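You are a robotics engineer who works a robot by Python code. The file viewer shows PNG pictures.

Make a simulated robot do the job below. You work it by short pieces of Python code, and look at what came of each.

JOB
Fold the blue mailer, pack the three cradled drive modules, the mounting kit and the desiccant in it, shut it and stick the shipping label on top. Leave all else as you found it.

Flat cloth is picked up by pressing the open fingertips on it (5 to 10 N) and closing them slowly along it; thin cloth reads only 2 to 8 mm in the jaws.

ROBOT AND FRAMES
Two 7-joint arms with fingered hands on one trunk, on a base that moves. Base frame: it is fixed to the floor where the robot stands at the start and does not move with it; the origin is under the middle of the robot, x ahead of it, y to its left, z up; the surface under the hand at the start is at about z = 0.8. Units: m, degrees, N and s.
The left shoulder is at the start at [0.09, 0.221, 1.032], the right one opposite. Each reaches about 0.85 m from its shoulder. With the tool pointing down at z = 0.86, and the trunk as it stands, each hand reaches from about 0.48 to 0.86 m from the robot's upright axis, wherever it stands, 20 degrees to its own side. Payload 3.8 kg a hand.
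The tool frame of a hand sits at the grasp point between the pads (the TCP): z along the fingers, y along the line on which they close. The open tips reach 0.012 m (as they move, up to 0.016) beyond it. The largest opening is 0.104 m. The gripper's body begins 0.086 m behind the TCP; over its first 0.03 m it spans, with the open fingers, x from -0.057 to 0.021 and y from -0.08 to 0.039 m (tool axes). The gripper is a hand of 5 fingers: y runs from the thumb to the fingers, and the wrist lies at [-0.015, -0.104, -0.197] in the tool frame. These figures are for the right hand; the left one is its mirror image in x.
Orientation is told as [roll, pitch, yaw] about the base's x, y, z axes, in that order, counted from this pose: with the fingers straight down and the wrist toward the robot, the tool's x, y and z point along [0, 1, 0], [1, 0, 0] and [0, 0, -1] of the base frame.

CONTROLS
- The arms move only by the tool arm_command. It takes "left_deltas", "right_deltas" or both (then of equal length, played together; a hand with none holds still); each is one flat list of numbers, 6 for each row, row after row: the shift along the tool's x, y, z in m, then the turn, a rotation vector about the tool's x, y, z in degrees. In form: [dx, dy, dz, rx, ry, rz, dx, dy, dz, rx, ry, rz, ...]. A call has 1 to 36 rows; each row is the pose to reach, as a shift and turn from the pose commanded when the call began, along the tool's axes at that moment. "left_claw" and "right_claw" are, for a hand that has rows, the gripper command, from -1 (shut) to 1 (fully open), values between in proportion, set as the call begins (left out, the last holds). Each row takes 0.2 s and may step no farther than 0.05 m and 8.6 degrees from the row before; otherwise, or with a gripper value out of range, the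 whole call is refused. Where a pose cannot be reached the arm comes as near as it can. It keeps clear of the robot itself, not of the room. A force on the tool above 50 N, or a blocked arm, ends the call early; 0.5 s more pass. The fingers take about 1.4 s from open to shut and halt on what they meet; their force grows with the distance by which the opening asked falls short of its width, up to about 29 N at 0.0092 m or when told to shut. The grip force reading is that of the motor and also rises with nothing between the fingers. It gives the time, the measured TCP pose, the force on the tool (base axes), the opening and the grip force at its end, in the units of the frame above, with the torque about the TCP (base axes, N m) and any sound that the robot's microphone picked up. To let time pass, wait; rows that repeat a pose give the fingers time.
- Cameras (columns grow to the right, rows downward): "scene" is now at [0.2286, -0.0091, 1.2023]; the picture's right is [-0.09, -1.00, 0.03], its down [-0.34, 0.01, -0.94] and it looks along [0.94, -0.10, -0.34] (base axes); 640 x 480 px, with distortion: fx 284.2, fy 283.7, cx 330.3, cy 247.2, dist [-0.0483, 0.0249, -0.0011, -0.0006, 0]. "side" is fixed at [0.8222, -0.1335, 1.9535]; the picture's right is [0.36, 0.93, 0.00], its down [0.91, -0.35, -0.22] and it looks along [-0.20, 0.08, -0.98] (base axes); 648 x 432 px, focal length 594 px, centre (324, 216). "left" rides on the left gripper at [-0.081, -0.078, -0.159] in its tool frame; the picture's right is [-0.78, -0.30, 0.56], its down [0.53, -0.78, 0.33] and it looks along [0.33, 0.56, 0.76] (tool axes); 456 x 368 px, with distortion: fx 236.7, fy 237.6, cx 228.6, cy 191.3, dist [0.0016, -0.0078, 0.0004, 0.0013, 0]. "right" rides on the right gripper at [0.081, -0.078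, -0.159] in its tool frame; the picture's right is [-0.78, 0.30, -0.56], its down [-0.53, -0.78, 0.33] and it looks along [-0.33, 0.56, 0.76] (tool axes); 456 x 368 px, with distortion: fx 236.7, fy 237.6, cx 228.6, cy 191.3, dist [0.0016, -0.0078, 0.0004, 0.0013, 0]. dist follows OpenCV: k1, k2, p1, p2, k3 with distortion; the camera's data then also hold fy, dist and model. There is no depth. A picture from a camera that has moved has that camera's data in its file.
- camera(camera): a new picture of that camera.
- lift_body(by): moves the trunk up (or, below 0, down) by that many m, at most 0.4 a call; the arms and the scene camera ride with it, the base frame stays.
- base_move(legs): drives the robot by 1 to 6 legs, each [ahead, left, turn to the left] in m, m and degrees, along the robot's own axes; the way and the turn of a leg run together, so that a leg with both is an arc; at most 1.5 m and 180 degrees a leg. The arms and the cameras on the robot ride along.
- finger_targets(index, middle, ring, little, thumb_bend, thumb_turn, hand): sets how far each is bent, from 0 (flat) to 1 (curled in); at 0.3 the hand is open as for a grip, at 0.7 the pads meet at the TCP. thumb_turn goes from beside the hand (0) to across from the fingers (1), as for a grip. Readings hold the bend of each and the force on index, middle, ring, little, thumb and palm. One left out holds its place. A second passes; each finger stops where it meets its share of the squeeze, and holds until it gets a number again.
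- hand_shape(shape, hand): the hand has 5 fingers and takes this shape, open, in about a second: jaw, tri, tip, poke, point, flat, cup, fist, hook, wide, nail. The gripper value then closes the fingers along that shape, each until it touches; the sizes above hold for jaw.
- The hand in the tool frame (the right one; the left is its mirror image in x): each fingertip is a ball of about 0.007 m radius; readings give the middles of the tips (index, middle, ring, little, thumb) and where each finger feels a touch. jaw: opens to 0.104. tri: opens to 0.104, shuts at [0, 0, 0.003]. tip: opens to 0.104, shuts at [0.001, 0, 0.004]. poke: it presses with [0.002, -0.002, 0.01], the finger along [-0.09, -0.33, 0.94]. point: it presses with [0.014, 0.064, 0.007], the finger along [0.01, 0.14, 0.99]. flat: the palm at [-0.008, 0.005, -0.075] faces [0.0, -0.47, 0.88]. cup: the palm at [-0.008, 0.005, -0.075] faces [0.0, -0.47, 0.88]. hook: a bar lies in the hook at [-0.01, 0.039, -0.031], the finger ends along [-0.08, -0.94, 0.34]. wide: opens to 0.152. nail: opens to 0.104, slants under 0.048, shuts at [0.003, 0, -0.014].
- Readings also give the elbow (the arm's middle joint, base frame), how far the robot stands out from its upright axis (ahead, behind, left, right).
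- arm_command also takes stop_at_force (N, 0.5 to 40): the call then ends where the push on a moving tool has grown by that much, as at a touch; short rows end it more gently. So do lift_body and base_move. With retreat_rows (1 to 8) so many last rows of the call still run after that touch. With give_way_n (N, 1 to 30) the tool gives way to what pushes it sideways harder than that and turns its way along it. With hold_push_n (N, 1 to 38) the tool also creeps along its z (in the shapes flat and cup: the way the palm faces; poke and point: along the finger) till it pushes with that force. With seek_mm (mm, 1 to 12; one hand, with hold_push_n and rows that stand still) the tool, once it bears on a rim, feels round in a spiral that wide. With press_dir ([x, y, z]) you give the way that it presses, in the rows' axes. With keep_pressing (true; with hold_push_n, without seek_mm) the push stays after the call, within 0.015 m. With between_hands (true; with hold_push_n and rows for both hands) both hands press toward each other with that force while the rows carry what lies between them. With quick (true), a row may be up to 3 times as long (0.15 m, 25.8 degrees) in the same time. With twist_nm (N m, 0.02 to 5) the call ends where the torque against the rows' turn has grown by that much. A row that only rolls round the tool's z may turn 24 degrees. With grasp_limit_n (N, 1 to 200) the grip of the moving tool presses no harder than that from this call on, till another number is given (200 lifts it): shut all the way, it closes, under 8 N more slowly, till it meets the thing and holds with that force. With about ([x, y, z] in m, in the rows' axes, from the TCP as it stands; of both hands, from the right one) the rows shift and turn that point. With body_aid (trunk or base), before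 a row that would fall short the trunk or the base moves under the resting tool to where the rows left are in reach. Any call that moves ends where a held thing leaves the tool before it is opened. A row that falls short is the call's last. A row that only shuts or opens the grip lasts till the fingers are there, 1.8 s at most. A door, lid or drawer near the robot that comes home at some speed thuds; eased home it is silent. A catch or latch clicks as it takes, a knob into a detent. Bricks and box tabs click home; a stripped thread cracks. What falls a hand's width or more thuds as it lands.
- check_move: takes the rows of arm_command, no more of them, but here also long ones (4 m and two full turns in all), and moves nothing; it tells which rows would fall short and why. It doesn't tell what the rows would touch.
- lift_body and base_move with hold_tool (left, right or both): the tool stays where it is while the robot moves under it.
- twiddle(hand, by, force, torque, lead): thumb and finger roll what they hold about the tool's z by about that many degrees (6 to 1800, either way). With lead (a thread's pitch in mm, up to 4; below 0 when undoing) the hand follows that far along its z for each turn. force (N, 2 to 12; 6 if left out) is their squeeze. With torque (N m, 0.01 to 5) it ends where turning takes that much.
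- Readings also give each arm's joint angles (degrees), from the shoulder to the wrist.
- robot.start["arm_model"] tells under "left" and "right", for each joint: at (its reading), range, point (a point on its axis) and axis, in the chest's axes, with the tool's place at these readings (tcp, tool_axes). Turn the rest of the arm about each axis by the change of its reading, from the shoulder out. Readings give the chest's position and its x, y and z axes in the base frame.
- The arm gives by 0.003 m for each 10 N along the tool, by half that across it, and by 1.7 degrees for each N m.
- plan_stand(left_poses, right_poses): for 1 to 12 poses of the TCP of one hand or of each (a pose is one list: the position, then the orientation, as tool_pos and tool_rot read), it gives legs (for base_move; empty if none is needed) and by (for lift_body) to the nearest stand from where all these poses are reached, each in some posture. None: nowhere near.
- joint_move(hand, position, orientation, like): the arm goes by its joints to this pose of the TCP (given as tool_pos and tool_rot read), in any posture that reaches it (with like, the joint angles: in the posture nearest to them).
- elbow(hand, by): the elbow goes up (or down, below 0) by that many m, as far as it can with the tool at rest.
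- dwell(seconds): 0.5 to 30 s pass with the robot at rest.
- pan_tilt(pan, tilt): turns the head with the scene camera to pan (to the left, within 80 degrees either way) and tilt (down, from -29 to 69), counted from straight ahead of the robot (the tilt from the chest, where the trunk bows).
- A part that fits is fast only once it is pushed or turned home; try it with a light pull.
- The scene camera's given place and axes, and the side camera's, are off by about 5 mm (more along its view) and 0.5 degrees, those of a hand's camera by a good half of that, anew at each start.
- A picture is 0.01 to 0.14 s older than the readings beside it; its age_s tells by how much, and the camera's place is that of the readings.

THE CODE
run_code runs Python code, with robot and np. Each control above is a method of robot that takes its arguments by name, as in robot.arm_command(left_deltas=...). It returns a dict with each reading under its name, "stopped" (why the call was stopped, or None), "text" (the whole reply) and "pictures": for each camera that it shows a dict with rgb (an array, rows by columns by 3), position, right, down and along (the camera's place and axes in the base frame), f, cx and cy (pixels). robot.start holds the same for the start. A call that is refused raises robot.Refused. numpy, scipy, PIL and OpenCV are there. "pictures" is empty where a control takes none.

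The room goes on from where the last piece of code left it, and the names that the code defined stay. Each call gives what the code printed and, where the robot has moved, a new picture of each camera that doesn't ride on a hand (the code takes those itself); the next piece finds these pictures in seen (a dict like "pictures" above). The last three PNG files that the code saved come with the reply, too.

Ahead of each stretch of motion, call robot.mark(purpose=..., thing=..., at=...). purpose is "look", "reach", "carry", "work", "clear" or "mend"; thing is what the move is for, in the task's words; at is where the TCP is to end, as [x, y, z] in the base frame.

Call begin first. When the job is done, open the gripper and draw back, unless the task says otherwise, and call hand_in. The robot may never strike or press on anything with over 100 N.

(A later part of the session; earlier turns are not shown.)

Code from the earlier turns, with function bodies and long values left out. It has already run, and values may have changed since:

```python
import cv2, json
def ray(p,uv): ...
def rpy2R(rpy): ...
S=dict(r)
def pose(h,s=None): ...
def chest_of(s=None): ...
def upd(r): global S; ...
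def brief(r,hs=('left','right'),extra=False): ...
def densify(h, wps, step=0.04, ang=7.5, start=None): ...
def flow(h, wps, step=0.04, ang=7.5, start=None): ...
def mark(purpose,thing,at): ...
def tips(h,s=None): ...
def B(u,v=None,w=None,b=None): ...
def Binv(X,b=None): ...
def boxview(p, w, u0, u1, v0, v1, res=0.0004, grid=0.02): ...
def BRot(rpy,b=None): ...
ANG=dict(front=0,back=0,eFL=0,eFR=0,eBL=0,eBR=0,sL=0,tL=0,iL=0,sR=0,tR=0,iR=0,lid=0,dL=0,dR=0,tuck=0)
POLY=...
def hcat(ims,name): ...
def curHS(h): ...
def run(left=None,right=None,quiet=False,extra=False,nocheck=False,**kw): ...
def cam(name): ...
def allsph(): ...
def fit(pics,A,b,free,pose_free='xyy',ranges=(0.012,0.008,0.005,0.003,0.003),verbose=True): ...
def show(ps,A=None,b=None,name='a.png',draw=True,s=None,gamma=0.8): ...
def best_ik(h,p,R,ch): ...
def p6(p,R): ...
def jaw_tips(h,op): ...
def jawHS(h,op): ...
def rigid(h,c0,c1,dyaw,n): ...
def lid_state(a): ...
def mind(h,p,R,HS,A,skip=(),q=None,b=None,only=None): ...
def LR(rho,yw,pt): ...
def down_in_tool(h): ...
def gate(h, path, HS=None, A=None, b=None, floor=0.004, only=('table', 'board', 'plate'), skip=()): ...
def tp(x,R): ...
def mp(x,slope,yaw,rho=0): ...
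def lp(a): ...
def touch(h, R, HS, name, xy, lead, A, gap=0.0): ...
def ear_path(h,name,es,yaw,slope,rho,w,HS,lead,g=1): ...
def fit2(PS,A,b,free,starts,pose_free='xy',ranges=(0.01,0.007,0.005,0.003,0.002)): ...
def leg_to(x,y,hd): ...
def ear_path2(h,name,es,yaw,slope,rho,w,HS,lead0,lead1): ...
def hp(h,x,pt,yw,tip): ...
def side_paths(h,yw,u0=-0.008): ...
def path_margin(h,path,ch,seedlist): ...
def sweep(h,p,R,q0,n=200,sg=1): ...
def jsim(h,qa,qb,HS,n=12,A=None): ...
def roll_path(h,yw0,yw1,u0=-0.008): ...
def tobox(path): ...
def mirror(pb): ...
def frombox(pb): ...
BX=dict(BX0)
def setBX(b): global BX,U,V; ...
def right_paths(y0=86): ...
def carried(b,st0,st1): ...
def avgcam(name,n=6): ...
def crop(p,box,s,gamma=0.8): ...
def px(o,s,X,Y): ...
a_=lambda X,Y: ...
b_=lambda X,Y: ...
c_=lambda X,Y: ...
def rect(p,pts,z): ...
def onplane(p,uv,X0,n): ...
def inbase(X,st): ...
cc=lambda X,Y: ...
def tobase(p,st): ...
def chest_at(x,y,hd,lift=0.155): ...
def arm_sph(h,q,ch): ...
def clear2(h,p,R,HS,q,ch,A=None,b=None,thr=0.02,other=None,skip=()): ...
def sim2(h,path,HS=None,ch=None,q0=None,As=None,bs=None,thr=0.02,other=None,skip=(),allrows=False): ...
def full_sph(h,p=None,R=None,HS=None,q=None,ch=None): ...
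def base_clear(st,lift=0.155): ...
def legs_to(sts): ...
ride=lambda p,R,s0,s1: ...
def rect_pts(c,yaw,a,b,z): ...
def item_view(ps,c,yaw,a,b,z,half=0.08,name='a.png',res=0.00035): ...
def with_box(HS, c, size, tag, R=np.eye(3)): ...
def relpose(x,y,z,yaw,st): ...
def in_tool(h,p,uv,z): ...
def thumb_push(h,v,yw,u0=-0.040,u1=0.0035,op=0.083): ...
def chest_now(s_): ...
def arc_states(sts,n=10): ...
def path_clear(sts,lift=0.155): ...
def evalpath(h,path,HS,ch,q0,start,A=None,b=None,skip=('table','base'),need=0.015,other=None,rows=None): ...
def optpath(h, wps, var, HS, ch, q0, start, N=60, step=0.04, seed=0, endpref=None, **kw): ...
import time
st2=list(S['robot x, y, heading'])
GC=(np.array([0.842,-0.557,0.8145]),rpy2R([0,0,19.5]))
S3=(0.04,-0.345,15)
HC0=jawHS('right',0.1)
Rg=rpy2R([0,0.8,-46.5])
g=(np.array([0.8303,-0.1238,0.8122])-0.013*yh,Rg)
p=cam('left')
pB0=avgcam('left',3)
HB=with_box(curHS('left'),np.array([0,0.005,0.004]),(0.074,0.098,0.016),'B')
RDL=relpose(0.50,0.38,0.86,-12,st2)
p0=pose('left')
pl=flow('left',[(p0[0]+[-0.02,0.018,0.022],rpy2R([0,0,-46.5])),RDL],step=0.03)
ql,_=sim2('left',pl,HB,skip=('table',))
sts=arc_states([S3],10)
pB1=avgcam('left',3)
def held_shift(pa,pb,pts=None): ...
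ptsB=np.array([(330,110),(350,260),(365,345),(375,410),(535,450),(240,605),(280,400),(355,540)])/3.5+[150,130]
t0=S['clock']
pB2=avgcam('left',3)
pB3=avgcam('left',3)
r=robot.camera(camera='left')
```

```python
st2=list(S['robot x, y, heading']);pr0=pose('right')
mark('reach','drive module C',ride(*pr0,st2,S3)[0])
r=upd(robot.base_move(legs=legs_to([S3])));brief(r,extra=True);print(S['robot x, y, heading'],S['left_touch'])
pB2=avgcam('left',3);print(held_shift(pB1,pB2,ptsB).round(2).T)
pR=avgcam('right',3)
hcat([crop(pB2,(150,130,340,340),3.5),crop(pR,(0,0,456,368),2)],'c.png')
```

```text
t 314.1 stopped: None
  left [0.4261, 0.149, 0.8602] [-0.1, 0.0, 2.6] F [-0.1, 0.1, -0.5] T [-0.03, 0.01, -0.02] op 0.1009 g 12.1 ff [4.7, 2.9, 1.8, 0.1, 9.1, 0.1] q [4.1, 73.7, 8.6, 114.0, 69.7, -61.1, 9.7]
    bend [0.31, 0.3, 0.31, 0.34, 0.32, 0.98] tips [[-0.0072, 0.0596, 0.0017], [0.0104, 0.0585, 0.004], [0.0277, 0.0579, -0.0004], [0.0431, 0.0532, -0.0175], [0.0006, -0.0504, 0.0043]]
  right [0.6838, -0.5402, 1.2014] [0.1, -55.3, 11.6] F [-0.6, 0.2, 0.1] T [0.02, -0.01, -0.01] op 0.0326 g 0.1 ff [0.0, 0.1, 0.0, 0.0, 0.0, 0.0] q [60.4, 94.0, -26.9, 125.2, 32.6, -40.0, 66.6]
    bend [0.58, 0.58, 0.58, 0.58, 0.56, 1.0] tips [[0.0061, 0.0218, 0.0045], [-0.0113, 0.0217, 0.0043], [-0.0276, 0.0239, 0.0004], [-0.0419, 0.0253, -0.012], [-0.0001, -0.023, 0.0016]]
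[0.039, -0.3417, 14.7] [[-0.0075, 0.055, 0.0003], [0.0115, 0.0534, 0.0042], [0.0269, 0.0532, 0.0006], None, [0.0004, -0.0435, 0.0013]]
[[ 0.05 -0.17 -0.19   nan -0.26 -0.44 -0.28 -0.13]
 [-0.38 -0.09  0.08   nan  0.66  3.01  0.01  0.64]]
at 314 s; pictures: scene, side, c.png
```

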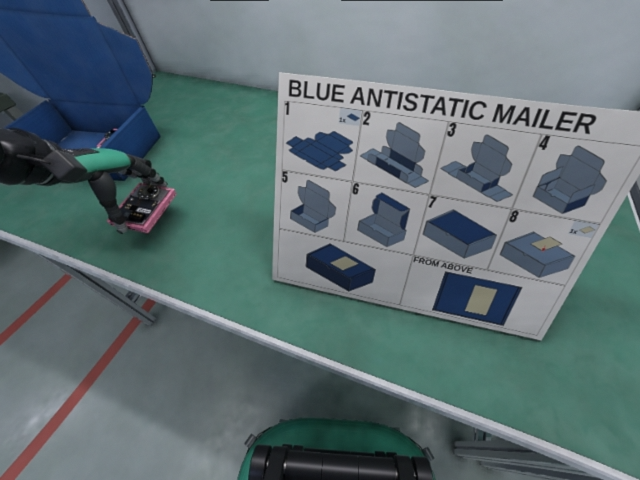

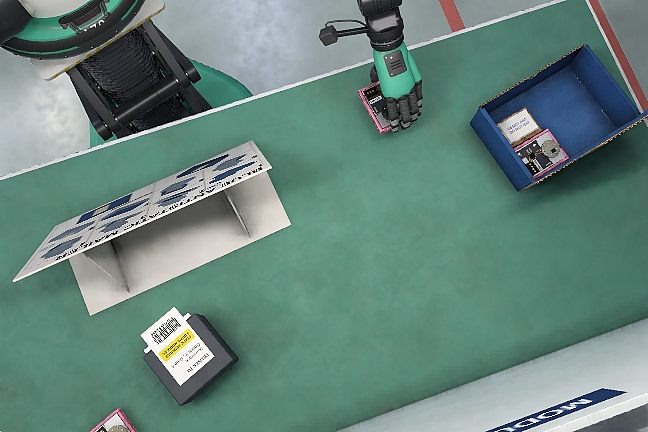

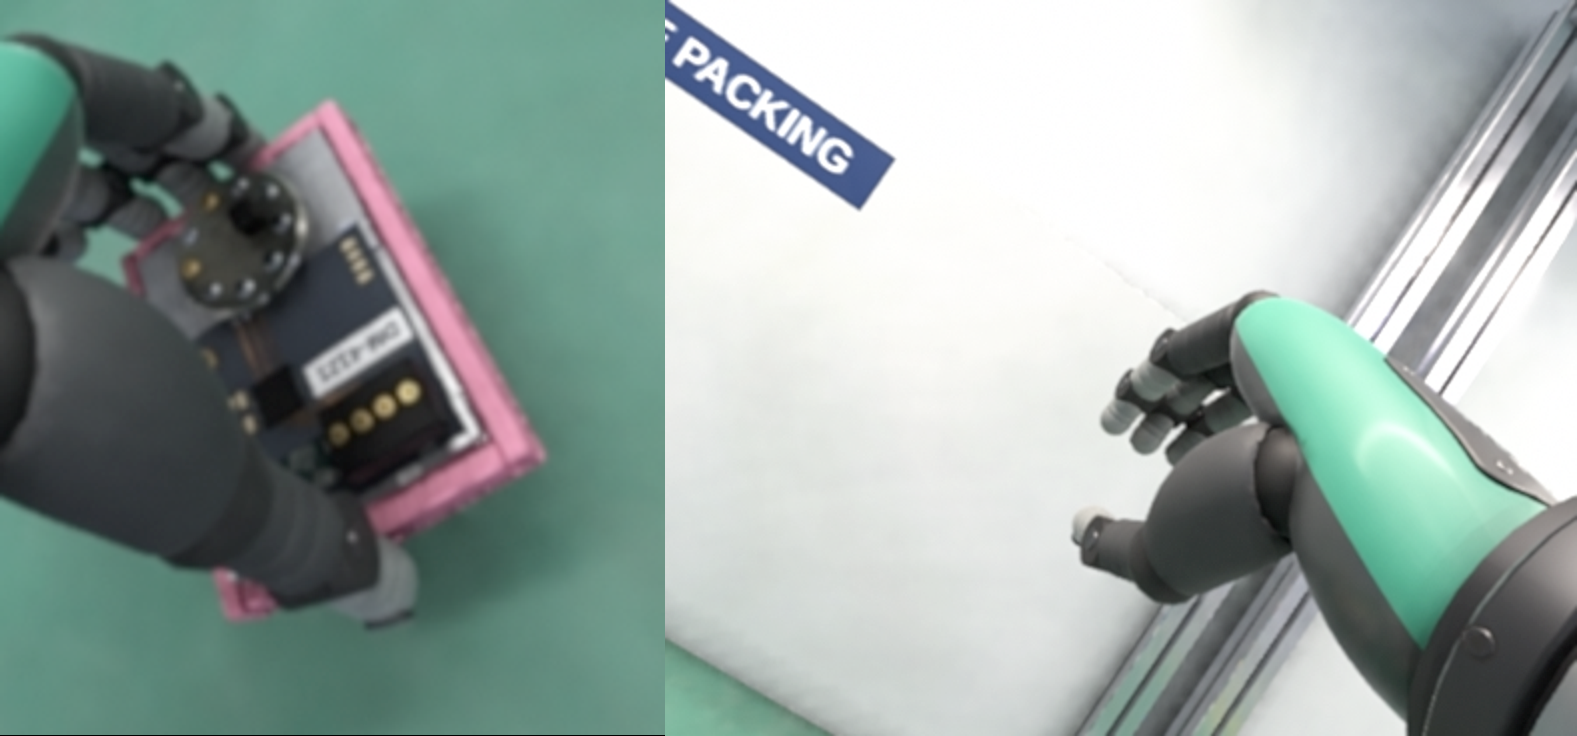

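```python
pth=flow('right',[((0.765,-0.568,1.125),rpy2R([5,-36,13])),((0.84,-0.557,0.945),rpy2R([0,-9,22])),(GC[0]+[-0.003,0,0.065],GC[1])])
q,w=sim2('right',pth,HC0,thr=0.025,skip=('table',))
mark('reach','drive module C',pth[-1][0])
r=run(right=pth,right_claw=1,extra=True)
pR=avgcam('right',5);pS=avgcam('side',4)
crop(pR,(0,0,456,368),2.2).save('c.png')
item_view([pR,pS],(0.842,-0.557),19.5,0.074,0.098,0.814,half=0.085,res=0.0003)
```

```text
r 7 [ 0.84  -0.557  0.955] e0 j4:52 el [ 0.41 -0.69  1.04] little3-wall:49
r 8 [ 0.84  -0.557  0.917] e0 j4:46 el [ 0.41 -0.67  1.04] little2-wall:45
r 9 [ 0.839 -0.557  0.88 ] e0 j4:39 el [ 0.42 -0.66  1.03] forearm-board:52 little2-wall:44
t 316.6 stopped: None
  > right joints allow a turn about the tool's z of: [80.0, -20.0]
  right [0.8386, -0.5598, 0.8792] [0.2, 0.4, 19.7] F [0.7, -0.6, 0.8] T [-0.02, 0.0, 0.0] op 0.0969 g 0.0 ff [0.1, 0.1, 0.0, 0.0, 0.0, 0.1] q [79.4, 41.1, -45.2, 48.3, 62.4, -63.7, -7.9]
    bend [0.3, 0.3, 0.3, 0.3, 0.34, 0.97] tips [[0.006, 0.0588, 0.0031], [-0.0105, 0.0596, 0.0042], [-0.0275, 0.0587, -0.0004], [-0.0431, 0.0567, -0.0184], [0.0001, -0.0598, 0.0007]]
at 318 s; pictures: scene, side, c.png, a.png
```

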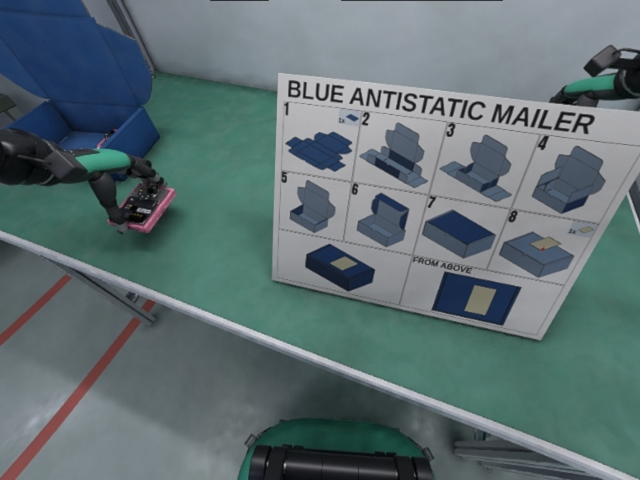

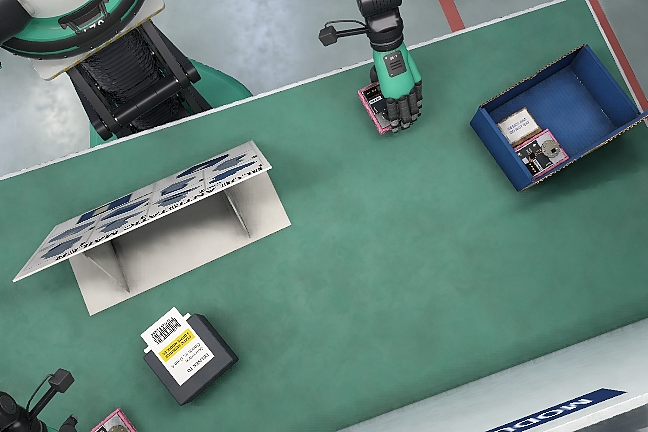

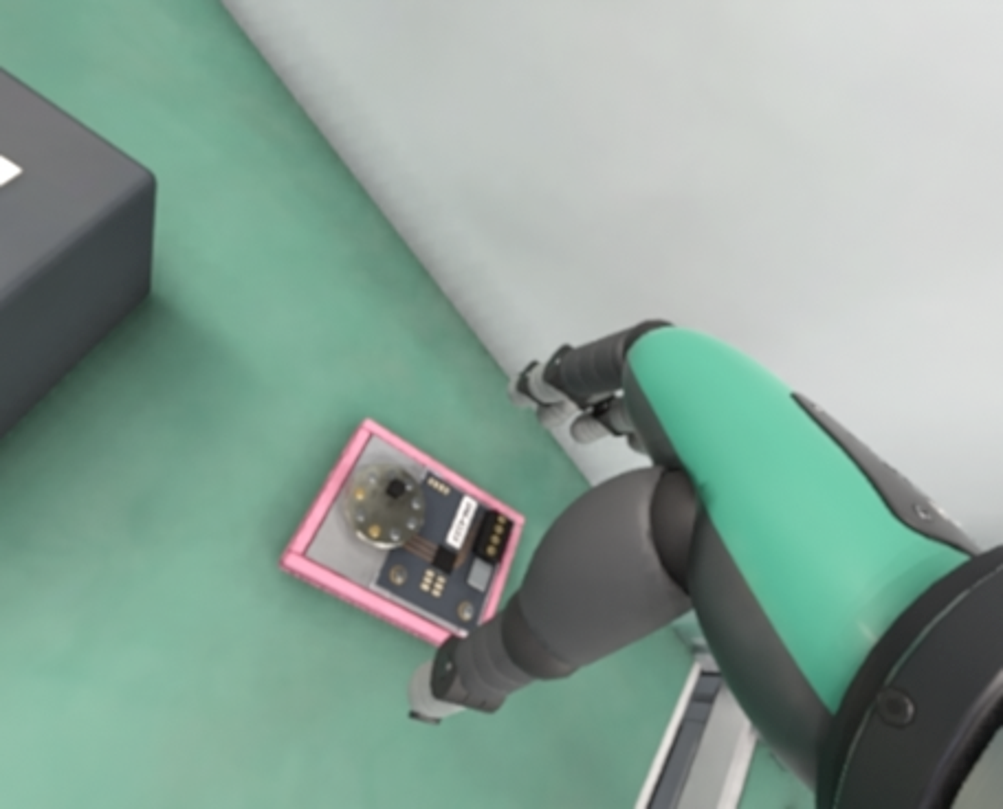

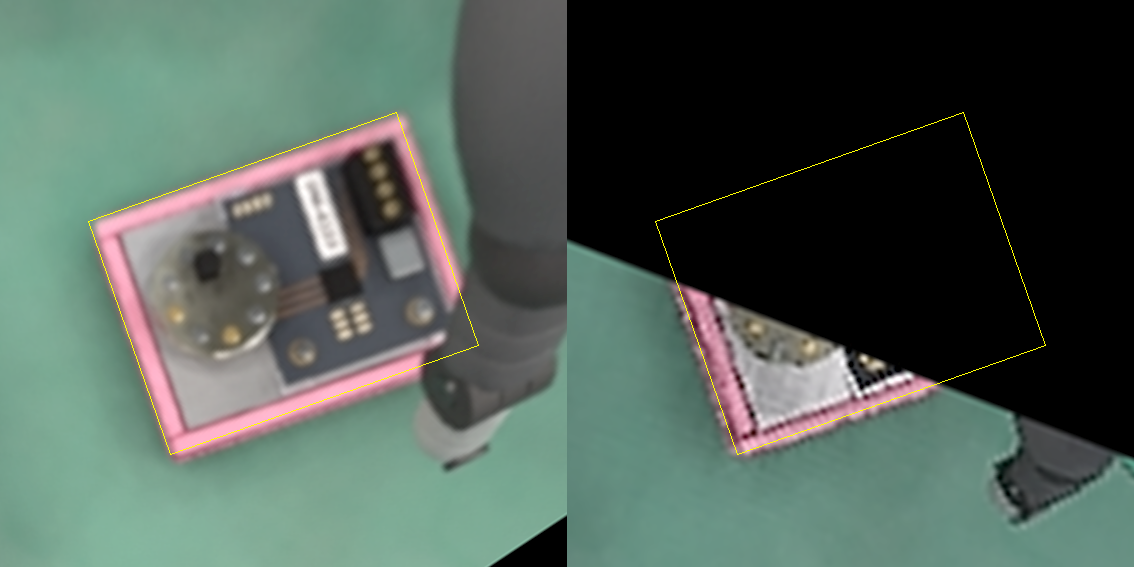

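```python
GC=(np.array([0.8412,-0.5575,0.8137]),rpy2R([0,0,19.3]))
mark('reach','drive module C',GC[0])
r=run(right=flow('right',[GC],step=0.018))
r=run(right=[GC]*8,right_claw=-1,grasp_limit_n=16,extra=True);print(S['right_touch'],S['left_grip_force'],S['left_finger forces'])
pC0=avgcam('right',3);pB3=avgcam('left',3);print(held_shift(pB2,pB3,ptsB).round(2).T)
hcat([crop(pB3,(150,130,340,340),3.5),crop(pC0,(90,130,300,340),3.5)],'c.png')
```

```text
t 319.2 stopped: None
  > right joints allow a turn about the tool's z of: [70.0, -20.0]
  right [0.8416, -0.5554, 0.8134] [0.0, -0.2, 19.2] F [-0.9, 0.5, 0.0] T [0.0, 0.01, -0.03] op 0.0969 g 0.0 ff [0.0, 0.0, 0.0, 0.0, 0.0, 0.0] q [74.1, 38.3, -44.7, 44.0, 61.7, -55.9, -9.7]
t 321.1 stopped: None
  > right joints allow a turn about the tool's z of: [70.0, -20.0]
  right [0.842, -0.5579, 0.8135] [0.0, -0.1, 19.1] F [0.1, 0.0, 0.2] T [0.02, 0.02, -0.05] op 0.0672 g 15.6 ff [9.5, 4.2, 2.6, 0.0, 16.3, 0.0] q [73.9, 38.7, -44.6, 44.4, 61.9, -56.0, -9.7]
    bend [0.42, 0.42, 0.42, 0.47, 0.47, 0.99] tips [[0.0064, 0.0433, 0.0033], [-0.0111, 0.0441, 0.0037], [-0.0276, 0.0451, 0.0005], [-0.0425, 0.0399, -0.0124], [0.0009, -0.0406, 0.0032]]
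[[0.0053, 0.0389, 0.0043], [-0.0113, 0.0395, 0.0041], [-0.0281, 0.0383, 0.0001], None, [0.0004, -0.0348, 0.002]] 12.2 [3.9, 2.7, 2.6, 0.0, 9.1, 0.0]
[[-0.29 -0.02  0.06  0.06  0.04  0.61  0.15  0.07]
 [-0.37 -0.24 -0.3  -0.36 -0.54 -0.26 -0.4  -0.22]]
at 321 s; pictures: scene, side, c.png
```

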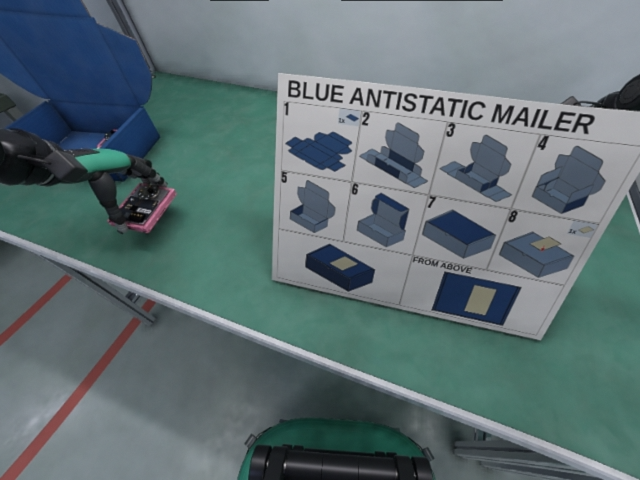

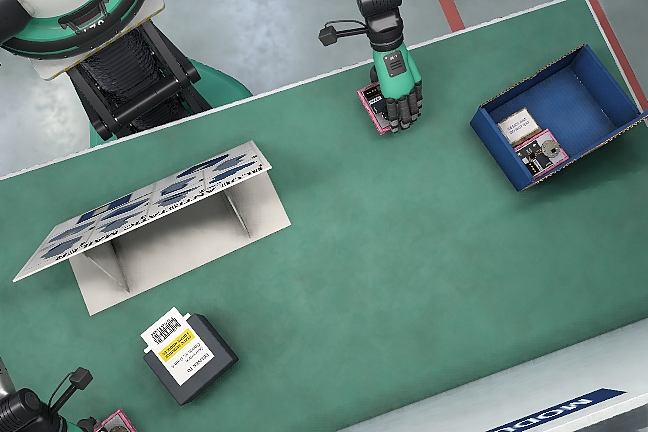

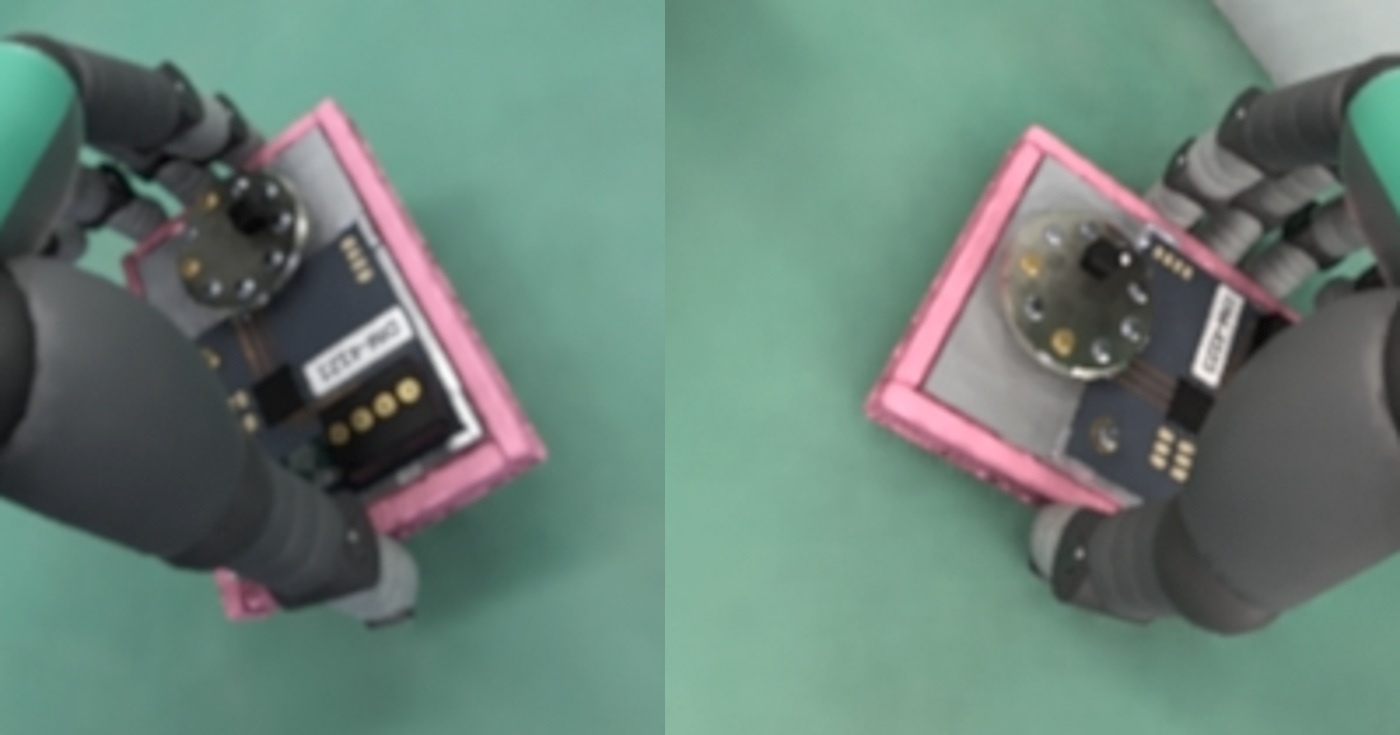

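```python
HC=with_box(curHS('right'),np.array([0,0.002,0.004]),(0.098,0.074,0.016),'C')
st3=list(S['robot x, y, heading']);ch3=chest_of();p0=pose('right')
RDR=relpose(0.58,-0.30,1.135,0,st3);print(RDR[0])
pr,qr=optpath('right',[(GC[0]+[0,0,0.025],(0,0,19.3)),((0.815,-0.575,0.96),(0,-5,19)),((0.75,-0.56,1.08),(0,-15,17)),(RDR[0],(0,-22,15))],{1:np.array([0.015,0.02,0.02,0,4,5]),2:np.array([0.03,0.03,0.02,3,5,8]),3:np.array([0.03,0.03,0.01,3,3,8])},HC,ch3,S['right_joint angles'],p0,N=30,need=0.025,step=0.036)
sim2('right',pr,HC,thr=0.025,skip=('table',))
S4=(0.05,0.31,11);path_clear([S4],0.07);sts=arc_states([S4],14)
sim2('right',[ride(*pr[-1],st3,s_) for s_ in sts],HC,[chest_now(s_) for s_ in sts],qr,thr=0.04,skip=('table',))
RDL=relpose(0.48,0.37,0.935,-40,st3)
pl=flow('left',[RDL],step=0.02);ql,_=sim2('left',pl,HB,skip=('table',));print(ql.round())
sim2('left',[ride(*RDL,st3,s_) for s_ in sts],HB,[chest_now(s_) for s_ in sts],ql,thr=0.045,skip=('table',))
ch4=chest_now(S4)
PBp=(B(-0.035,0.055,0.016),BRot([0,0,-90]));PC=(B(0.008,0.058,0.0165),BRot([0,0,0]))
print('placings')
sim2('left',[(PBp[0]+[0,0,0.1],PBp[1]),PBp],HB,ch4,ql,thr=0.015,skip=('table','base'),allrows=True)
sim2('right',[(PC[0]+[0,0,0.1],PC[1]),PC],HC,ch4,qr,thr=0.015,skip=('table','base'),allrows=True)
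```

```text
[ 0.6761 -0.4846  1.135 ]
rows 11 margin 33 clear 22 maxstep 9 q [ 83.  57. -37. 105.  52. -82.  33.] el [ 0.39 -0.73  1.07] [([0.812, -0.558, 0.935], [0.0, -8.0, 21.0]), ([0.719, -0.554, 1.07], [-1.0, -16.0, 26.0]), ([0.71, -0.475, 1.13], [-1.0, -22.0, 13.0])]
r 0 [ 0.84  -0.558  0.849] e0 j4:38 el [ 0.42 -0.65  1.02] forearm-board:52 ring2-wall:52
r 10 [ 0.71  -0.475  1.13 ] e0 j6:33 el [ 0.39 -0.73  1.07] 
leg clearance 0.103, knee to table edge 0.037
r 13 [0.711 0.134 1.13 ] e0 j6:33 el [ 0.37 -0.1   1.07] 
l 3 [0.409 0.138 0.935] e0 j4:37 el [0.   0.17 1.05] 
[ 12.  80.  11. 107.  99. -70. -25.]
l 6 [0.425 0.452 0.935] e0 j4:37 el [0.02 0.5  1.05] B-front:43
l 7 [0.428 0.497 0.935] e0 j4:37 el [0.02 0.55 1.05] B-front:43
l 8 [0.431 0.541 0.935] e0 j4:37 el [0.03 0.59 1.05] B-front:43 B-eFL:44 B-sL:42 B-tL:42 B-iL:42
l 9 [0.435 0.586 0.935] e0 j4:37 el [0.03 0.64 1.05] B-front:43 B-eFL:44 B-sL:42 B-tL:42 B-iL:42
l 13 [0.451 0.765 0.935] e0 j4:37 el [0.05 0.83 1.05] 
placings
l 0 [0.531 0.497 0.917] e0 j6:23 el [0.26 0.73 0.97] 
l 1 [0.531 0.497 0.817] e0 j6:32 el [0.23 0.72 0.94] B-front:11 thumb2-eFL:7 thumb2-sL:11 thumb1-tL:10 thumb2-iL:4
r 0 [0.573 0.507 0.918] e0 j6:17 el [0.43 0.16 1.01] 
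r 1 [0.573 0.507 0.818] e0 j6:26 el [0.42 0.15 0.97] C-iL:13
at 321 s; pictures: none, as the robot has not moved
```

```python
pr_=[(GC[0]+[0,0,0.008],GC[1])]+pr
mark('carry','drive modules C and B',pr[-1][0])
r=run(left=pl,right=pr_,extra=True);print(S['left_touch'],S['right_touch'])
pC1=avgcam('right',3);pB4=avgcam('left',3);print(held_shift(pB3,pB4,ptsB).round(2).T)
hcat([crop(pB4,(150,130,340,340),3.5),crop(pC1,(90,130,300,340),3.5)],'c.png')
sts=arc_states([S4],14);st3=list(S['robot x, y, heading'])
sim2('right',[ride(*pose('right'),st3,s_) for s_ in sts],HC,[chest_now(s_) for s_ in sts],None,thr=0.04,skip=('table',))
```

```text
t 324.2 stopped: None
  > left joints allow a turn about the tool's z of: [150.0, -190.0]
  > right joints allow a turn about the tool's z of: [150.0, -120.0]
  left [0.41, 0.1379, 0.936] [0.1, 0.1, -25.1] F [-0.8, -0.4, -0.6] T [-0.01, 0.02, 0.0] op 0.1018 g 12.6 ff [3.9, 2.5, 3.1, 0.1, 9.4, 0.0] q [12.9, 77.6, 11.3, 107.7, 96.8, -72.2, -24.7]
    bend [0.31, 0.3, 0.32, 0.34, 0.32, 0.98] tips [[-0.0058, 0.0603, 0.0012], [0.0111, 0.0579, 0.0026], [0.0278, 0.0571, 0.0012], [0.0431, 0.0532, -0.0175], [0.0006, -0.0504, 0.0043]]
  right [0.7079, -0.4732, 1.1311] [-0.9, -21.7, 13.7] F [-0.2, 0.5, -1.1] T [0.0, 0.0, 0.04] op 0.0671 g 16.4 ff [8.9, 4.2, 2.8, 0.1, 16.6, 0.0] q [83.0, 57.8, -37.1, 105.6, 52.3, -81.5, 33.2]
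    bend [0.42, 0.42, 0.42, 0.47, 0.47, 1.0] tips [[0.006, 0.0436, 0.0046], [-0.0111, 0.0441, 0.0037], [-0.0269, 0.0432, -0.0006], [-0.0425, 0.0399, -0.0124], [0.0001, -0.04, 0.0029]]
[[-0.0072, 0.0554, 0.0001], [0.0113, 0.0544, 0.0035], [0.0283, 0.0519, 0.0008], None, [0.0002, -0.0437, 0.0012]] [[0.0065, 0.0389, 0.0044], [-0.0113, 0.0391, 0.0034], [-0.0276, 0.0388, -0.0006], None, [-0.0003, -0.0349, 0.0024]]
[[-0.92 -0.56 -0.3  -0.53 -0.78  0.27 -0.02 -0.13]
 [-0.72  0.04  0.06  0.39 -0.31 -2.68  0.02 -0.74]]
r 13 [0.709 0.136 1.131] e0 j6:33 el [ 0.37 -0.1   1.07]
at 324 s; pictures: scene, side, c.png
```

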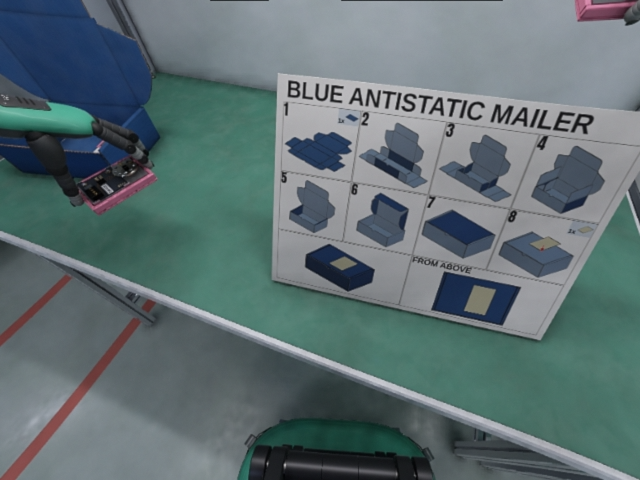

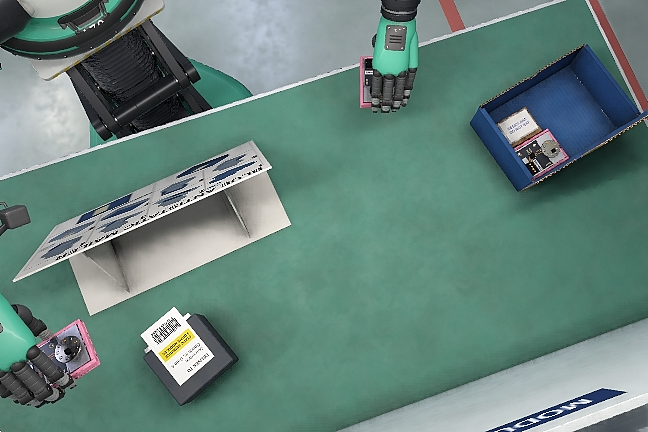

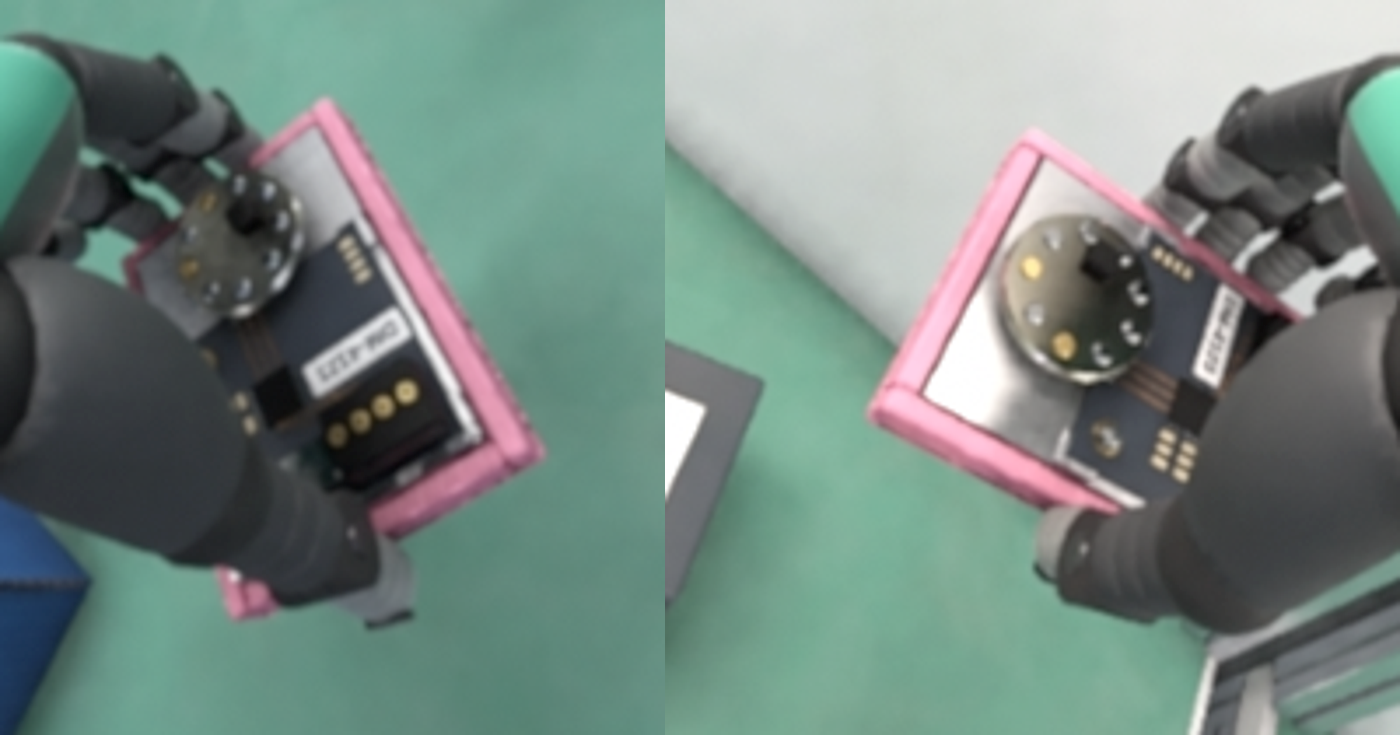

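```python
mark('carry','drive modules C and B',ride(*pose('right'),st3,S4)[0])
r=upd(robot.base_move(legs=legs_to([S4])));brief(r,extra=True);print(S['robot x, y, heading'],S['left_touch'])
pB5=avgcam('left',3);print(held_shift(pB3,pB5,ptsB).round(2).T)
PS=[avgcam('scene',4),avgcam('side',4)]
A_,b_=fit(PS,ANG,BX,['back','lid','dL','dR','tuck','front'],'xy')
show(PS,A_,b_)
```

```text
t 327.9 stopped: None
  left [0.4537, 0.7665, 0.9358] [0.2, 0.0, -28.9] F [0.4, -0.7, -1.4] T [0.02, 0.0, 0.03] op 0.101 g 11.9 ff [3.7, 2.6, 3.4, 0.0, 9.7, 0.0] q [13.0, 77.7, 11.1, 107.7, 96.9, -72.1, -24.6]
    bend [0.31, 0.3, 0.32, 0.34, 0.34, 0.98] tips [[-0.0061, 0.0597, 0.0018], [0.0111, 0.0579, 0.0026], [0.0283, 0.0578, 0.0], [0.0431, 0.0532, -0.0175], [0.0006, -0.0504, 0.0043]]
  right [0.7094, 0.1348, 1.1303] [-0.9, -21.6, 9.2] F [0.0, -0.3, -1.2] T [-0.01, 0.0, -0.01] op 0.0671 g 16.0 ff [9.0, 4.1, 2.5, 0.0, 16.2, 0.0] q [83.1, 57.7, -37.3, 105.7, 51.9, -81.9, 33.7]
    bend [0.42, 0.42, 0.42, 0.47, 0.47, 0.99] tips [[0.006, 0.0436, 0.0046], [-0.0111, 0.0441, 0.0037], [-0.0283, 0.0439, 0.0004], [-0.0425, 0.0399, -0.0124], [0.0001, -0.04, 0.0029]]
[0.0543, 0.313, 10.9] [[-0.0065, 0.055, -0.0009], [0.0114, 0.0538, 0.0028], [0.028, 0.053, -0.0002], None, [-0.0005, -0.0436, 0.0006]]
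[[-0.08 -0.87 -1.01 -1.01 -0.54  4.67 -0.9  -0.21]
 [-0.27 -0.41 -0.37 -0.43 -2.38  4.61 -0.55  1.41]]
c [0.5751 0.4488 0.801 ] yaw 10.48 tilt [0. 0. 0.] {'back': 83.7, 'lid': 3.0, 'dL': 15.2, 'dR': 5.5, 'tuck': 0.7, 'front': 86.0} n [468, 477] med 0.49
at 328 s; pictures: scene, side, a.png
```

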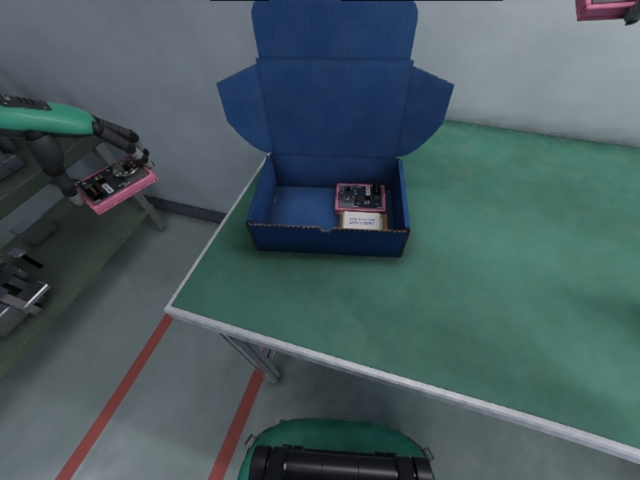

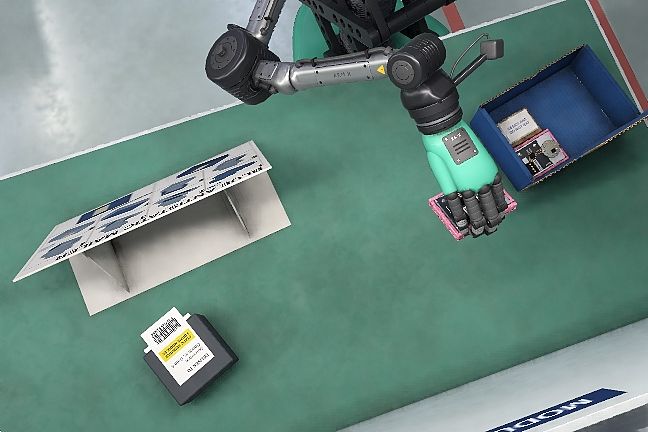

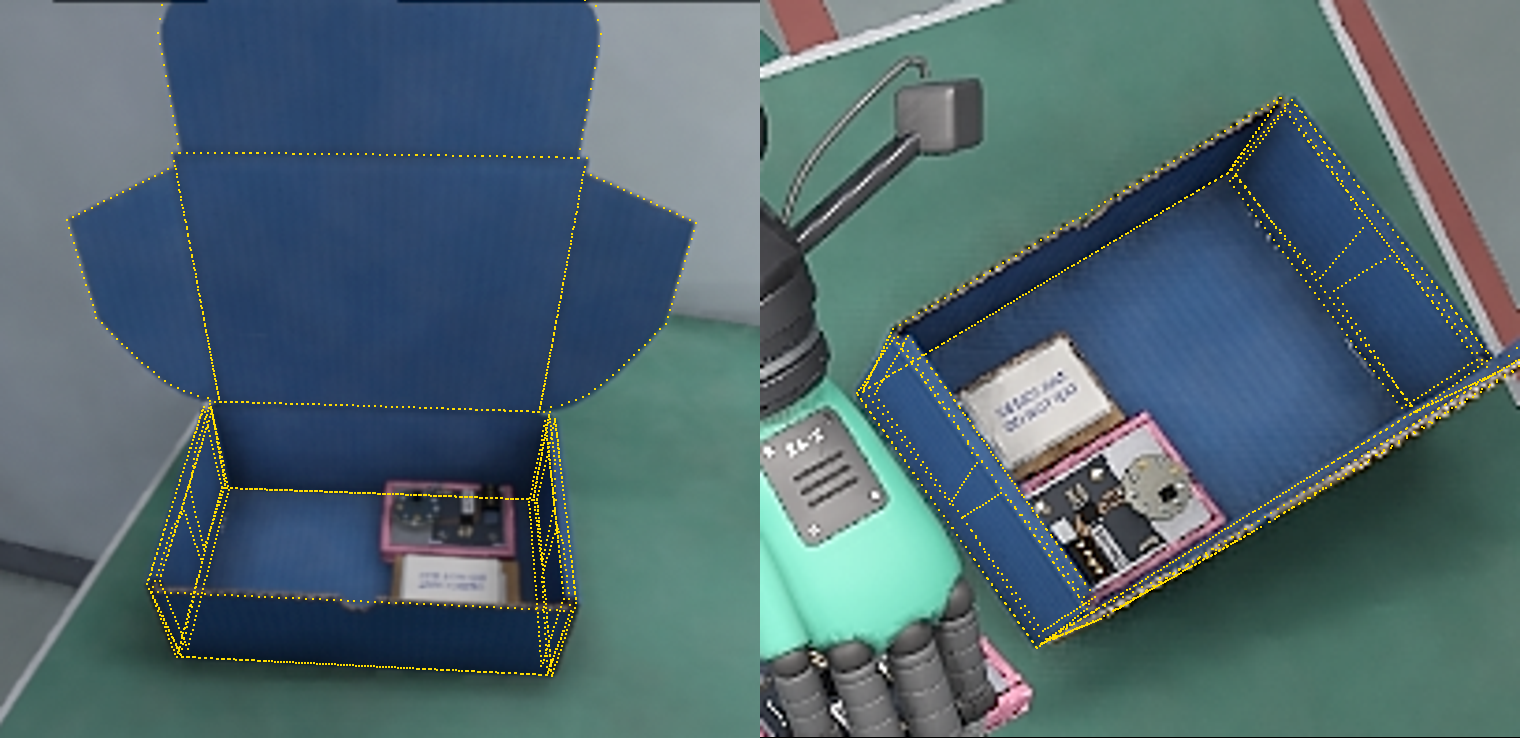

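```python
setBX(b_);ANG.update({'back':84,'lid':3,'dL':13,'dR':3,'tuck':0.7,'front':86.5})
pC2=avgcam('right',3);p_,R_=pose('right')
for uv in [(90+(1034-665)/3.5,130+126/3.5),(90+(872-665)/3.5,130+410/3.5)]:
    X=onplane(pC1,uv,*( (np.array([0.7079,-0.4732,1.1311])+rpy2R([-0.9,-21.7,13.7])@np.array([0,0,-0.0005]),rpy2R([-0.9,-21.7,13.7])[:,2]))) if False else None
def tool_pt(pic,pR,uv,z):
    p_,R_=pR;d=ray(pic,uv);d=np.array(d).reshape(-1)[-3:];o=R_.T@(np.array(pic['position'])-p_);d=R_.T@d;return o+d*(z-o[2])/d[2]
for uv in [(90+(1034-665)/3.5,130+126/3.5),(90+(878-665)/3.5,130+400/3.5)]: print(tool_pt(pC2,pose('right'),uv,-0.0005).round(4))
for uv in [(150+326/3.5,130+98/3.5),(150+528/3.5,130+452/3.5),(150+228/3.5,130+612/3.5),(150+120/3.5,130+262/3.5)]: print(tool_pt(pB5,pose('left'),uv,0.0).round(4))
boxview(PS[1],0.018,-0.1,0.1,-0.14,0.14,res=0.0003).save('b.png')
```

```text
[ 0.0468  0.0398 -0.0005]
[ 0.0489 -0.0337 -0.0005]
[-0.0346  0.0562  0.    ]
[-0.0406 -0.0414  0.    ]
[ 0.0332 -0.0433  0.    ]
[0.039 0.052 0.   ]
at 328 s; pictures: b.png
```

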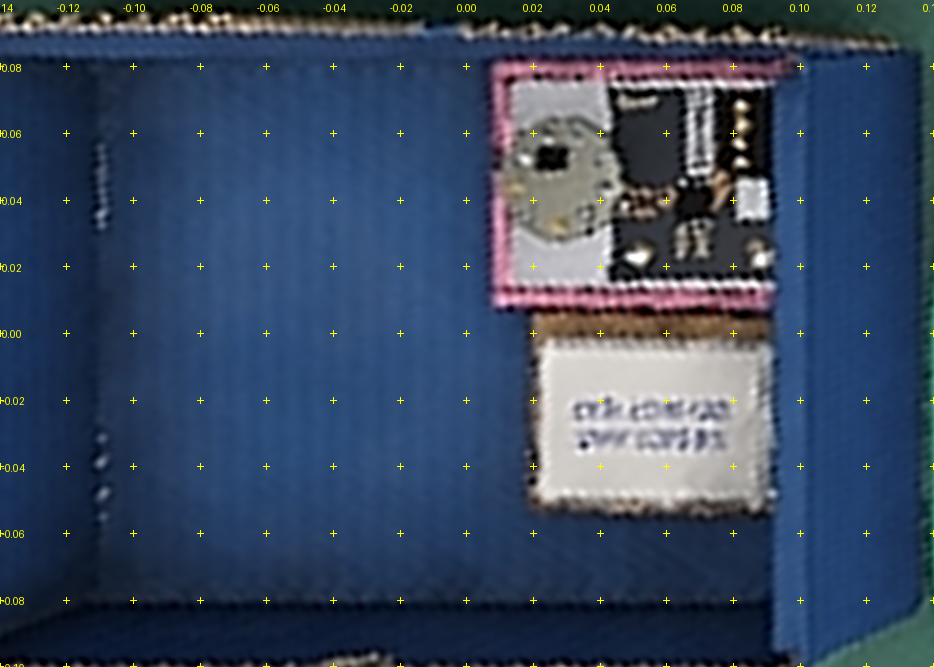

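```python
print(POLY['dL'].round(4).tolist(),POLY['tuck'].round(4).tolist(),POLY['lid'].round(4).tolist())
PC=(B(0.008,0.054,0.0163),BRot([0,0,1.5]));oL=full_sph('left',HS=HB)
print(Binv(pose('right')[0]))
pr=flow('right',[(B(-0.005,-0.17,0.245),BRot([0,-14,0])),(B(-0.003,0.0,0.155),BRot([0,-3,1.5])),(B(0.006,0.05,0.10),PC[1]),(B(0.008,0.054,0.05),PC[1])],step=0.04)
q,w=sim2('right',pr,HC,thr=0.02,skip=('table','base'),other=oL);print(len(pr),q.round())
TP=thumb_push('right',0.054,1.0,u1=0.002)
q,w=sim2('right',[PC]+TP,jawHS('right',0.083),q0=q,thr=0.015,skip=('table','base'),other=oL)
```

```text
[[0.0, -0.002], [0.015, -0.007], [0.032, -0.018], [0.048, -0.038], [0.069, -0.073], [0.069, -0.134], [0.0, -0.157]] [[0.0, -0.113], [0.055, -0.113], [0.066, -0.108], [0.071, -0.097], [0.071, 0.097], [0.066, 0.108], [0.055, 0.113], [0.0, 0.113]] [[0.0, -0.1175], [0.164, -0.1175], [0.164, 0.1175], [0.0, 0.1175]]
[ 0.075  -0.3331  0.3293]
r 12 [0.572 0.501 0.888] e0 j6:20 el [0.43 0.15 1.  ] C-tL:19 C-iL:19
r 13 [0.573 0.503 0.851] e0 j6:24 el [0.42 0.15 0.99] middle2-back:19 C-iL:16 middle1-lid:20
14 [ 77.   7. -72.  89.  30. -91.  70.]
r 0 [0.573 0.503 0.817] e0 j6:28 el [0.42 0.14 0.98] middle2-back:13
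r 5 [0.591 0.507 0.844] e0 j6:29 el [0.42 0.13 0.97] palm-front:15 middle3-back:15
r 6 [0.597 0.508 0.847] e0 j6:29 el [0.42 0.13 0.97] palm-front:8 middle3-back:11 middle3-lid:12
r 7 [0.602 0.509 0.849] e0 j6:30 el [0.42 0.13 0.97] palm-front:4 middle3-back:8 middle3-lid:8
at 328 s; pictures: none, as the robot has not moved
```

```python
mark('carry','drive module C',PC[0])
r=run(right=pr+densify('right',[(PC[0]+[0,0,0.008],PC[1])],step=0.015,start=pr[-1]))
r=run(right=[(PC[0]+[0,0,0.003],PC[1]),(PC[0]+[0,0,-0.002],PC[1])],stop_at_force=2.5,extra=True)
print(Binv(pose('right')[0]),S['left_touch'])
p=cam('right');crop(p,(0,0,456,368),2).save('c.png')
```

```text
t 332.1 stopped: None
  > right joints allow a turn about the tool's z of: [70.0, -130.0]
  right [0.5723, 0.5044, 0.8269] [-0.3, 0.1, 12.0] F [0.2, -0.8, -0.8] T [-0.01, 0.0, 0.01] op 0.067 g 16.1 ff [9.0, 4.5, 2.0, 0.0, 15.6, 0.0] q [76.6, 7.9, -76.1, 88.2, 29.7, -87.8, 72.1]
t 333.5 stopped: stopped in row 2 (right hand): the force on the tool changed by as much as was asked; the commanded pose now lies on the row's line, as far along as the tool got
  > right joints allow a turn about the tool's z of: [70.0, -130.0]
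  > stopped in row 2 (right hand): the force on the tool changed by as much as was asked; the commanded pose now lies on the row's line, as far along as the tool got
  right [0.5724, 0.503, 0.8158] [0.2, 0.2, 11.9] F [0.1, -0.1, -1.3] T [-0.01, -0.02, -0.01] op 0.067 g 15.8 ff [9.0, 4.6, 2.0, 0.0, 15.8, 0.1] q [76.3, 8.7, -77.4, 88.2, 29.8, -86.1, 73.2]
    bend [0.42, 0.42, 0.42, 0.47, 0.47, 1.0] tips [[0.006, 0.0436, 0.0046], [-0.0111, 0.0441, 0.0037], [-0.0284, 0.0442, 0.0], [-0.0425, 0.0399, -0.0124], [0.0001, -0.04, 0.0029]]
[0.0073 0.0538 0.0148] [[-0.0072, 0.0544, -0.0001], [0.011, 0.0538, 0.0042], [0.0275, 0.0525, 0.0005], None, [-0.0003, -0.0442, 0.0]]
at 334 s; pictures: scene, side, c.png
```

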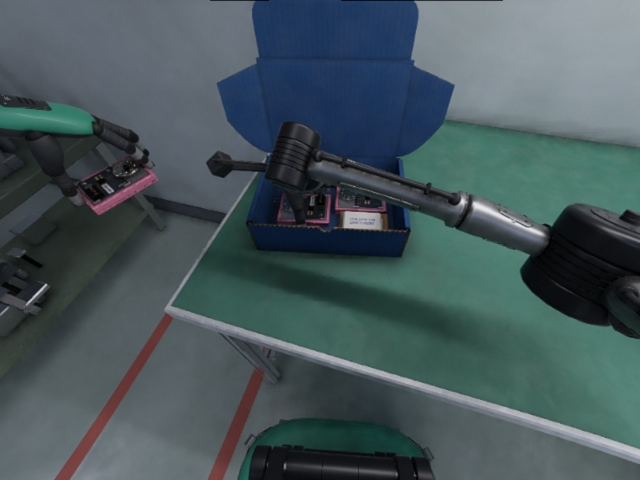

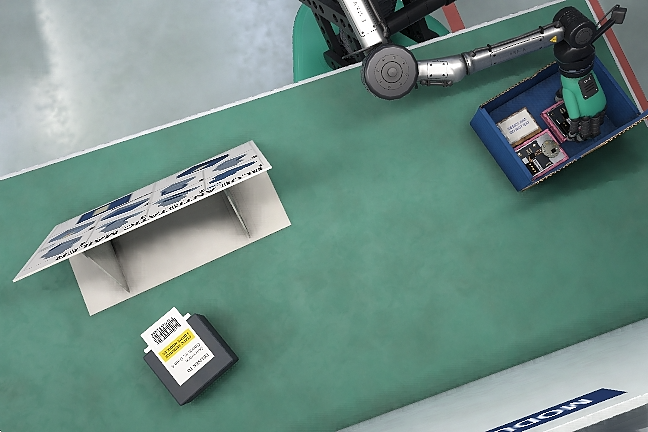

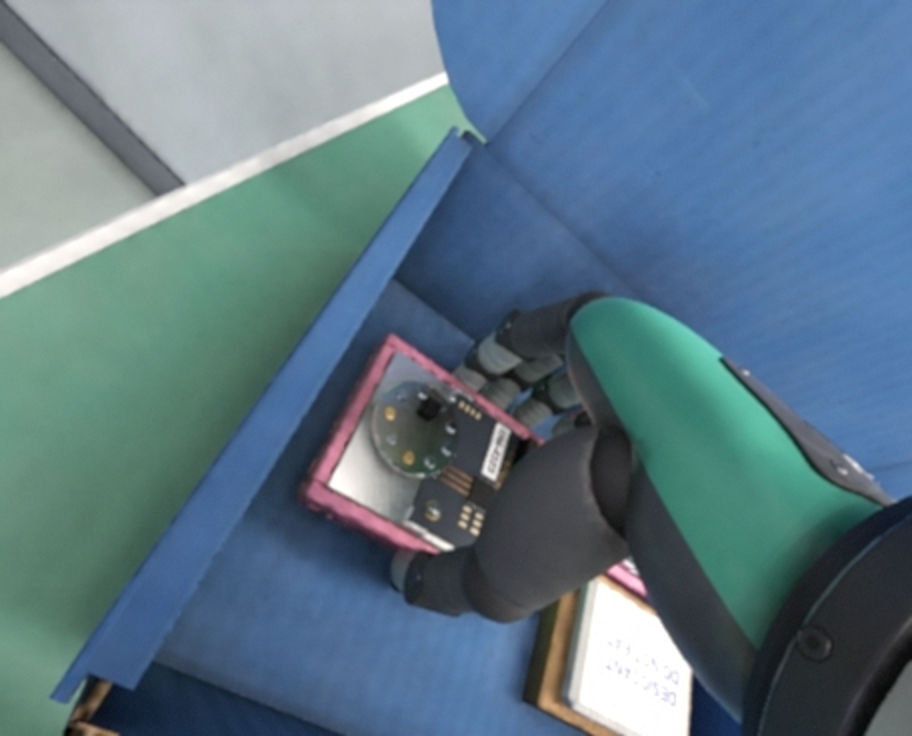

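```python
p0=pose('right');g=(p0[0]+[0,0,0.0008],p0[1])
mark('work','drive module C',TP[-1][0])
r=run(right=[g,g],right_claw=0.6,grasp_limit_n=200,extra=True)
r=run(right=TP,stop_at_force=5,extra=True)
print(Binv(tips('right')[4]))
p=cam('right');crop(p,(0,0,456,368),2).save('c.png')
```

```text
t 334.9 stopped: None
  > right joints allow a turn about the tool's z of: [70.0, -130.0]
  right [0.5725, 0.5032, 0.8161] [0.3, 0.2, 11.9] F [0.3, 0.2, 0.1] T [-0.02, 0.02, 0.02] op 0.0834 g 0.1 ff [0.0, 0.0, 0.0, 0.0, 0.1, 0.0] q [76.3, 8.7, -77.3, 88.2, 29.8, -86.1, 73.1]
    bend [0.38, 0.38, 0.37, 0.39, 0.38, 0.98] tips [[0.0057, 0.0494, 0.0038], [-0.0113, 0.049, 0.0034], [-0.0286, 0.05, 0.0011], [-0.042, 0.0494, -0.0153], [0.0, -0.0505, 0.0027]]
t 338.0 stopped: None
  > right joints allow a turn about the tool's z of: [90.0, -110.0]
  right [0.602, 0.5086, 0.8513] [-0.5, -42.2, 11.9] F [-1.0, 0.4, 2.2] T [-0.02, 0.06, 0.0] op 0.0848 g 0.0 ff [0.0, 0.0, 0.0, 0.0, 1.5, 0.0] q [75.5, 11.4, -94.7, 96.6, -15.7, -85.9, 95.3]
    bend [0.38, 0.38, 0.37, 0.39, 0.37, 0.98] tips [[0.0057, 0.0494, 0.0038], [-0.0113, 0.049, 0.0034], [-0.0286, 0.05, 0.0011], [-0.042, 0.0494, -0.0153], [0.0, -0.0505, 0.0027]]
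[0.0018 0.053  0.0144]
at 338 s; pictures: scene, side, c.png
```

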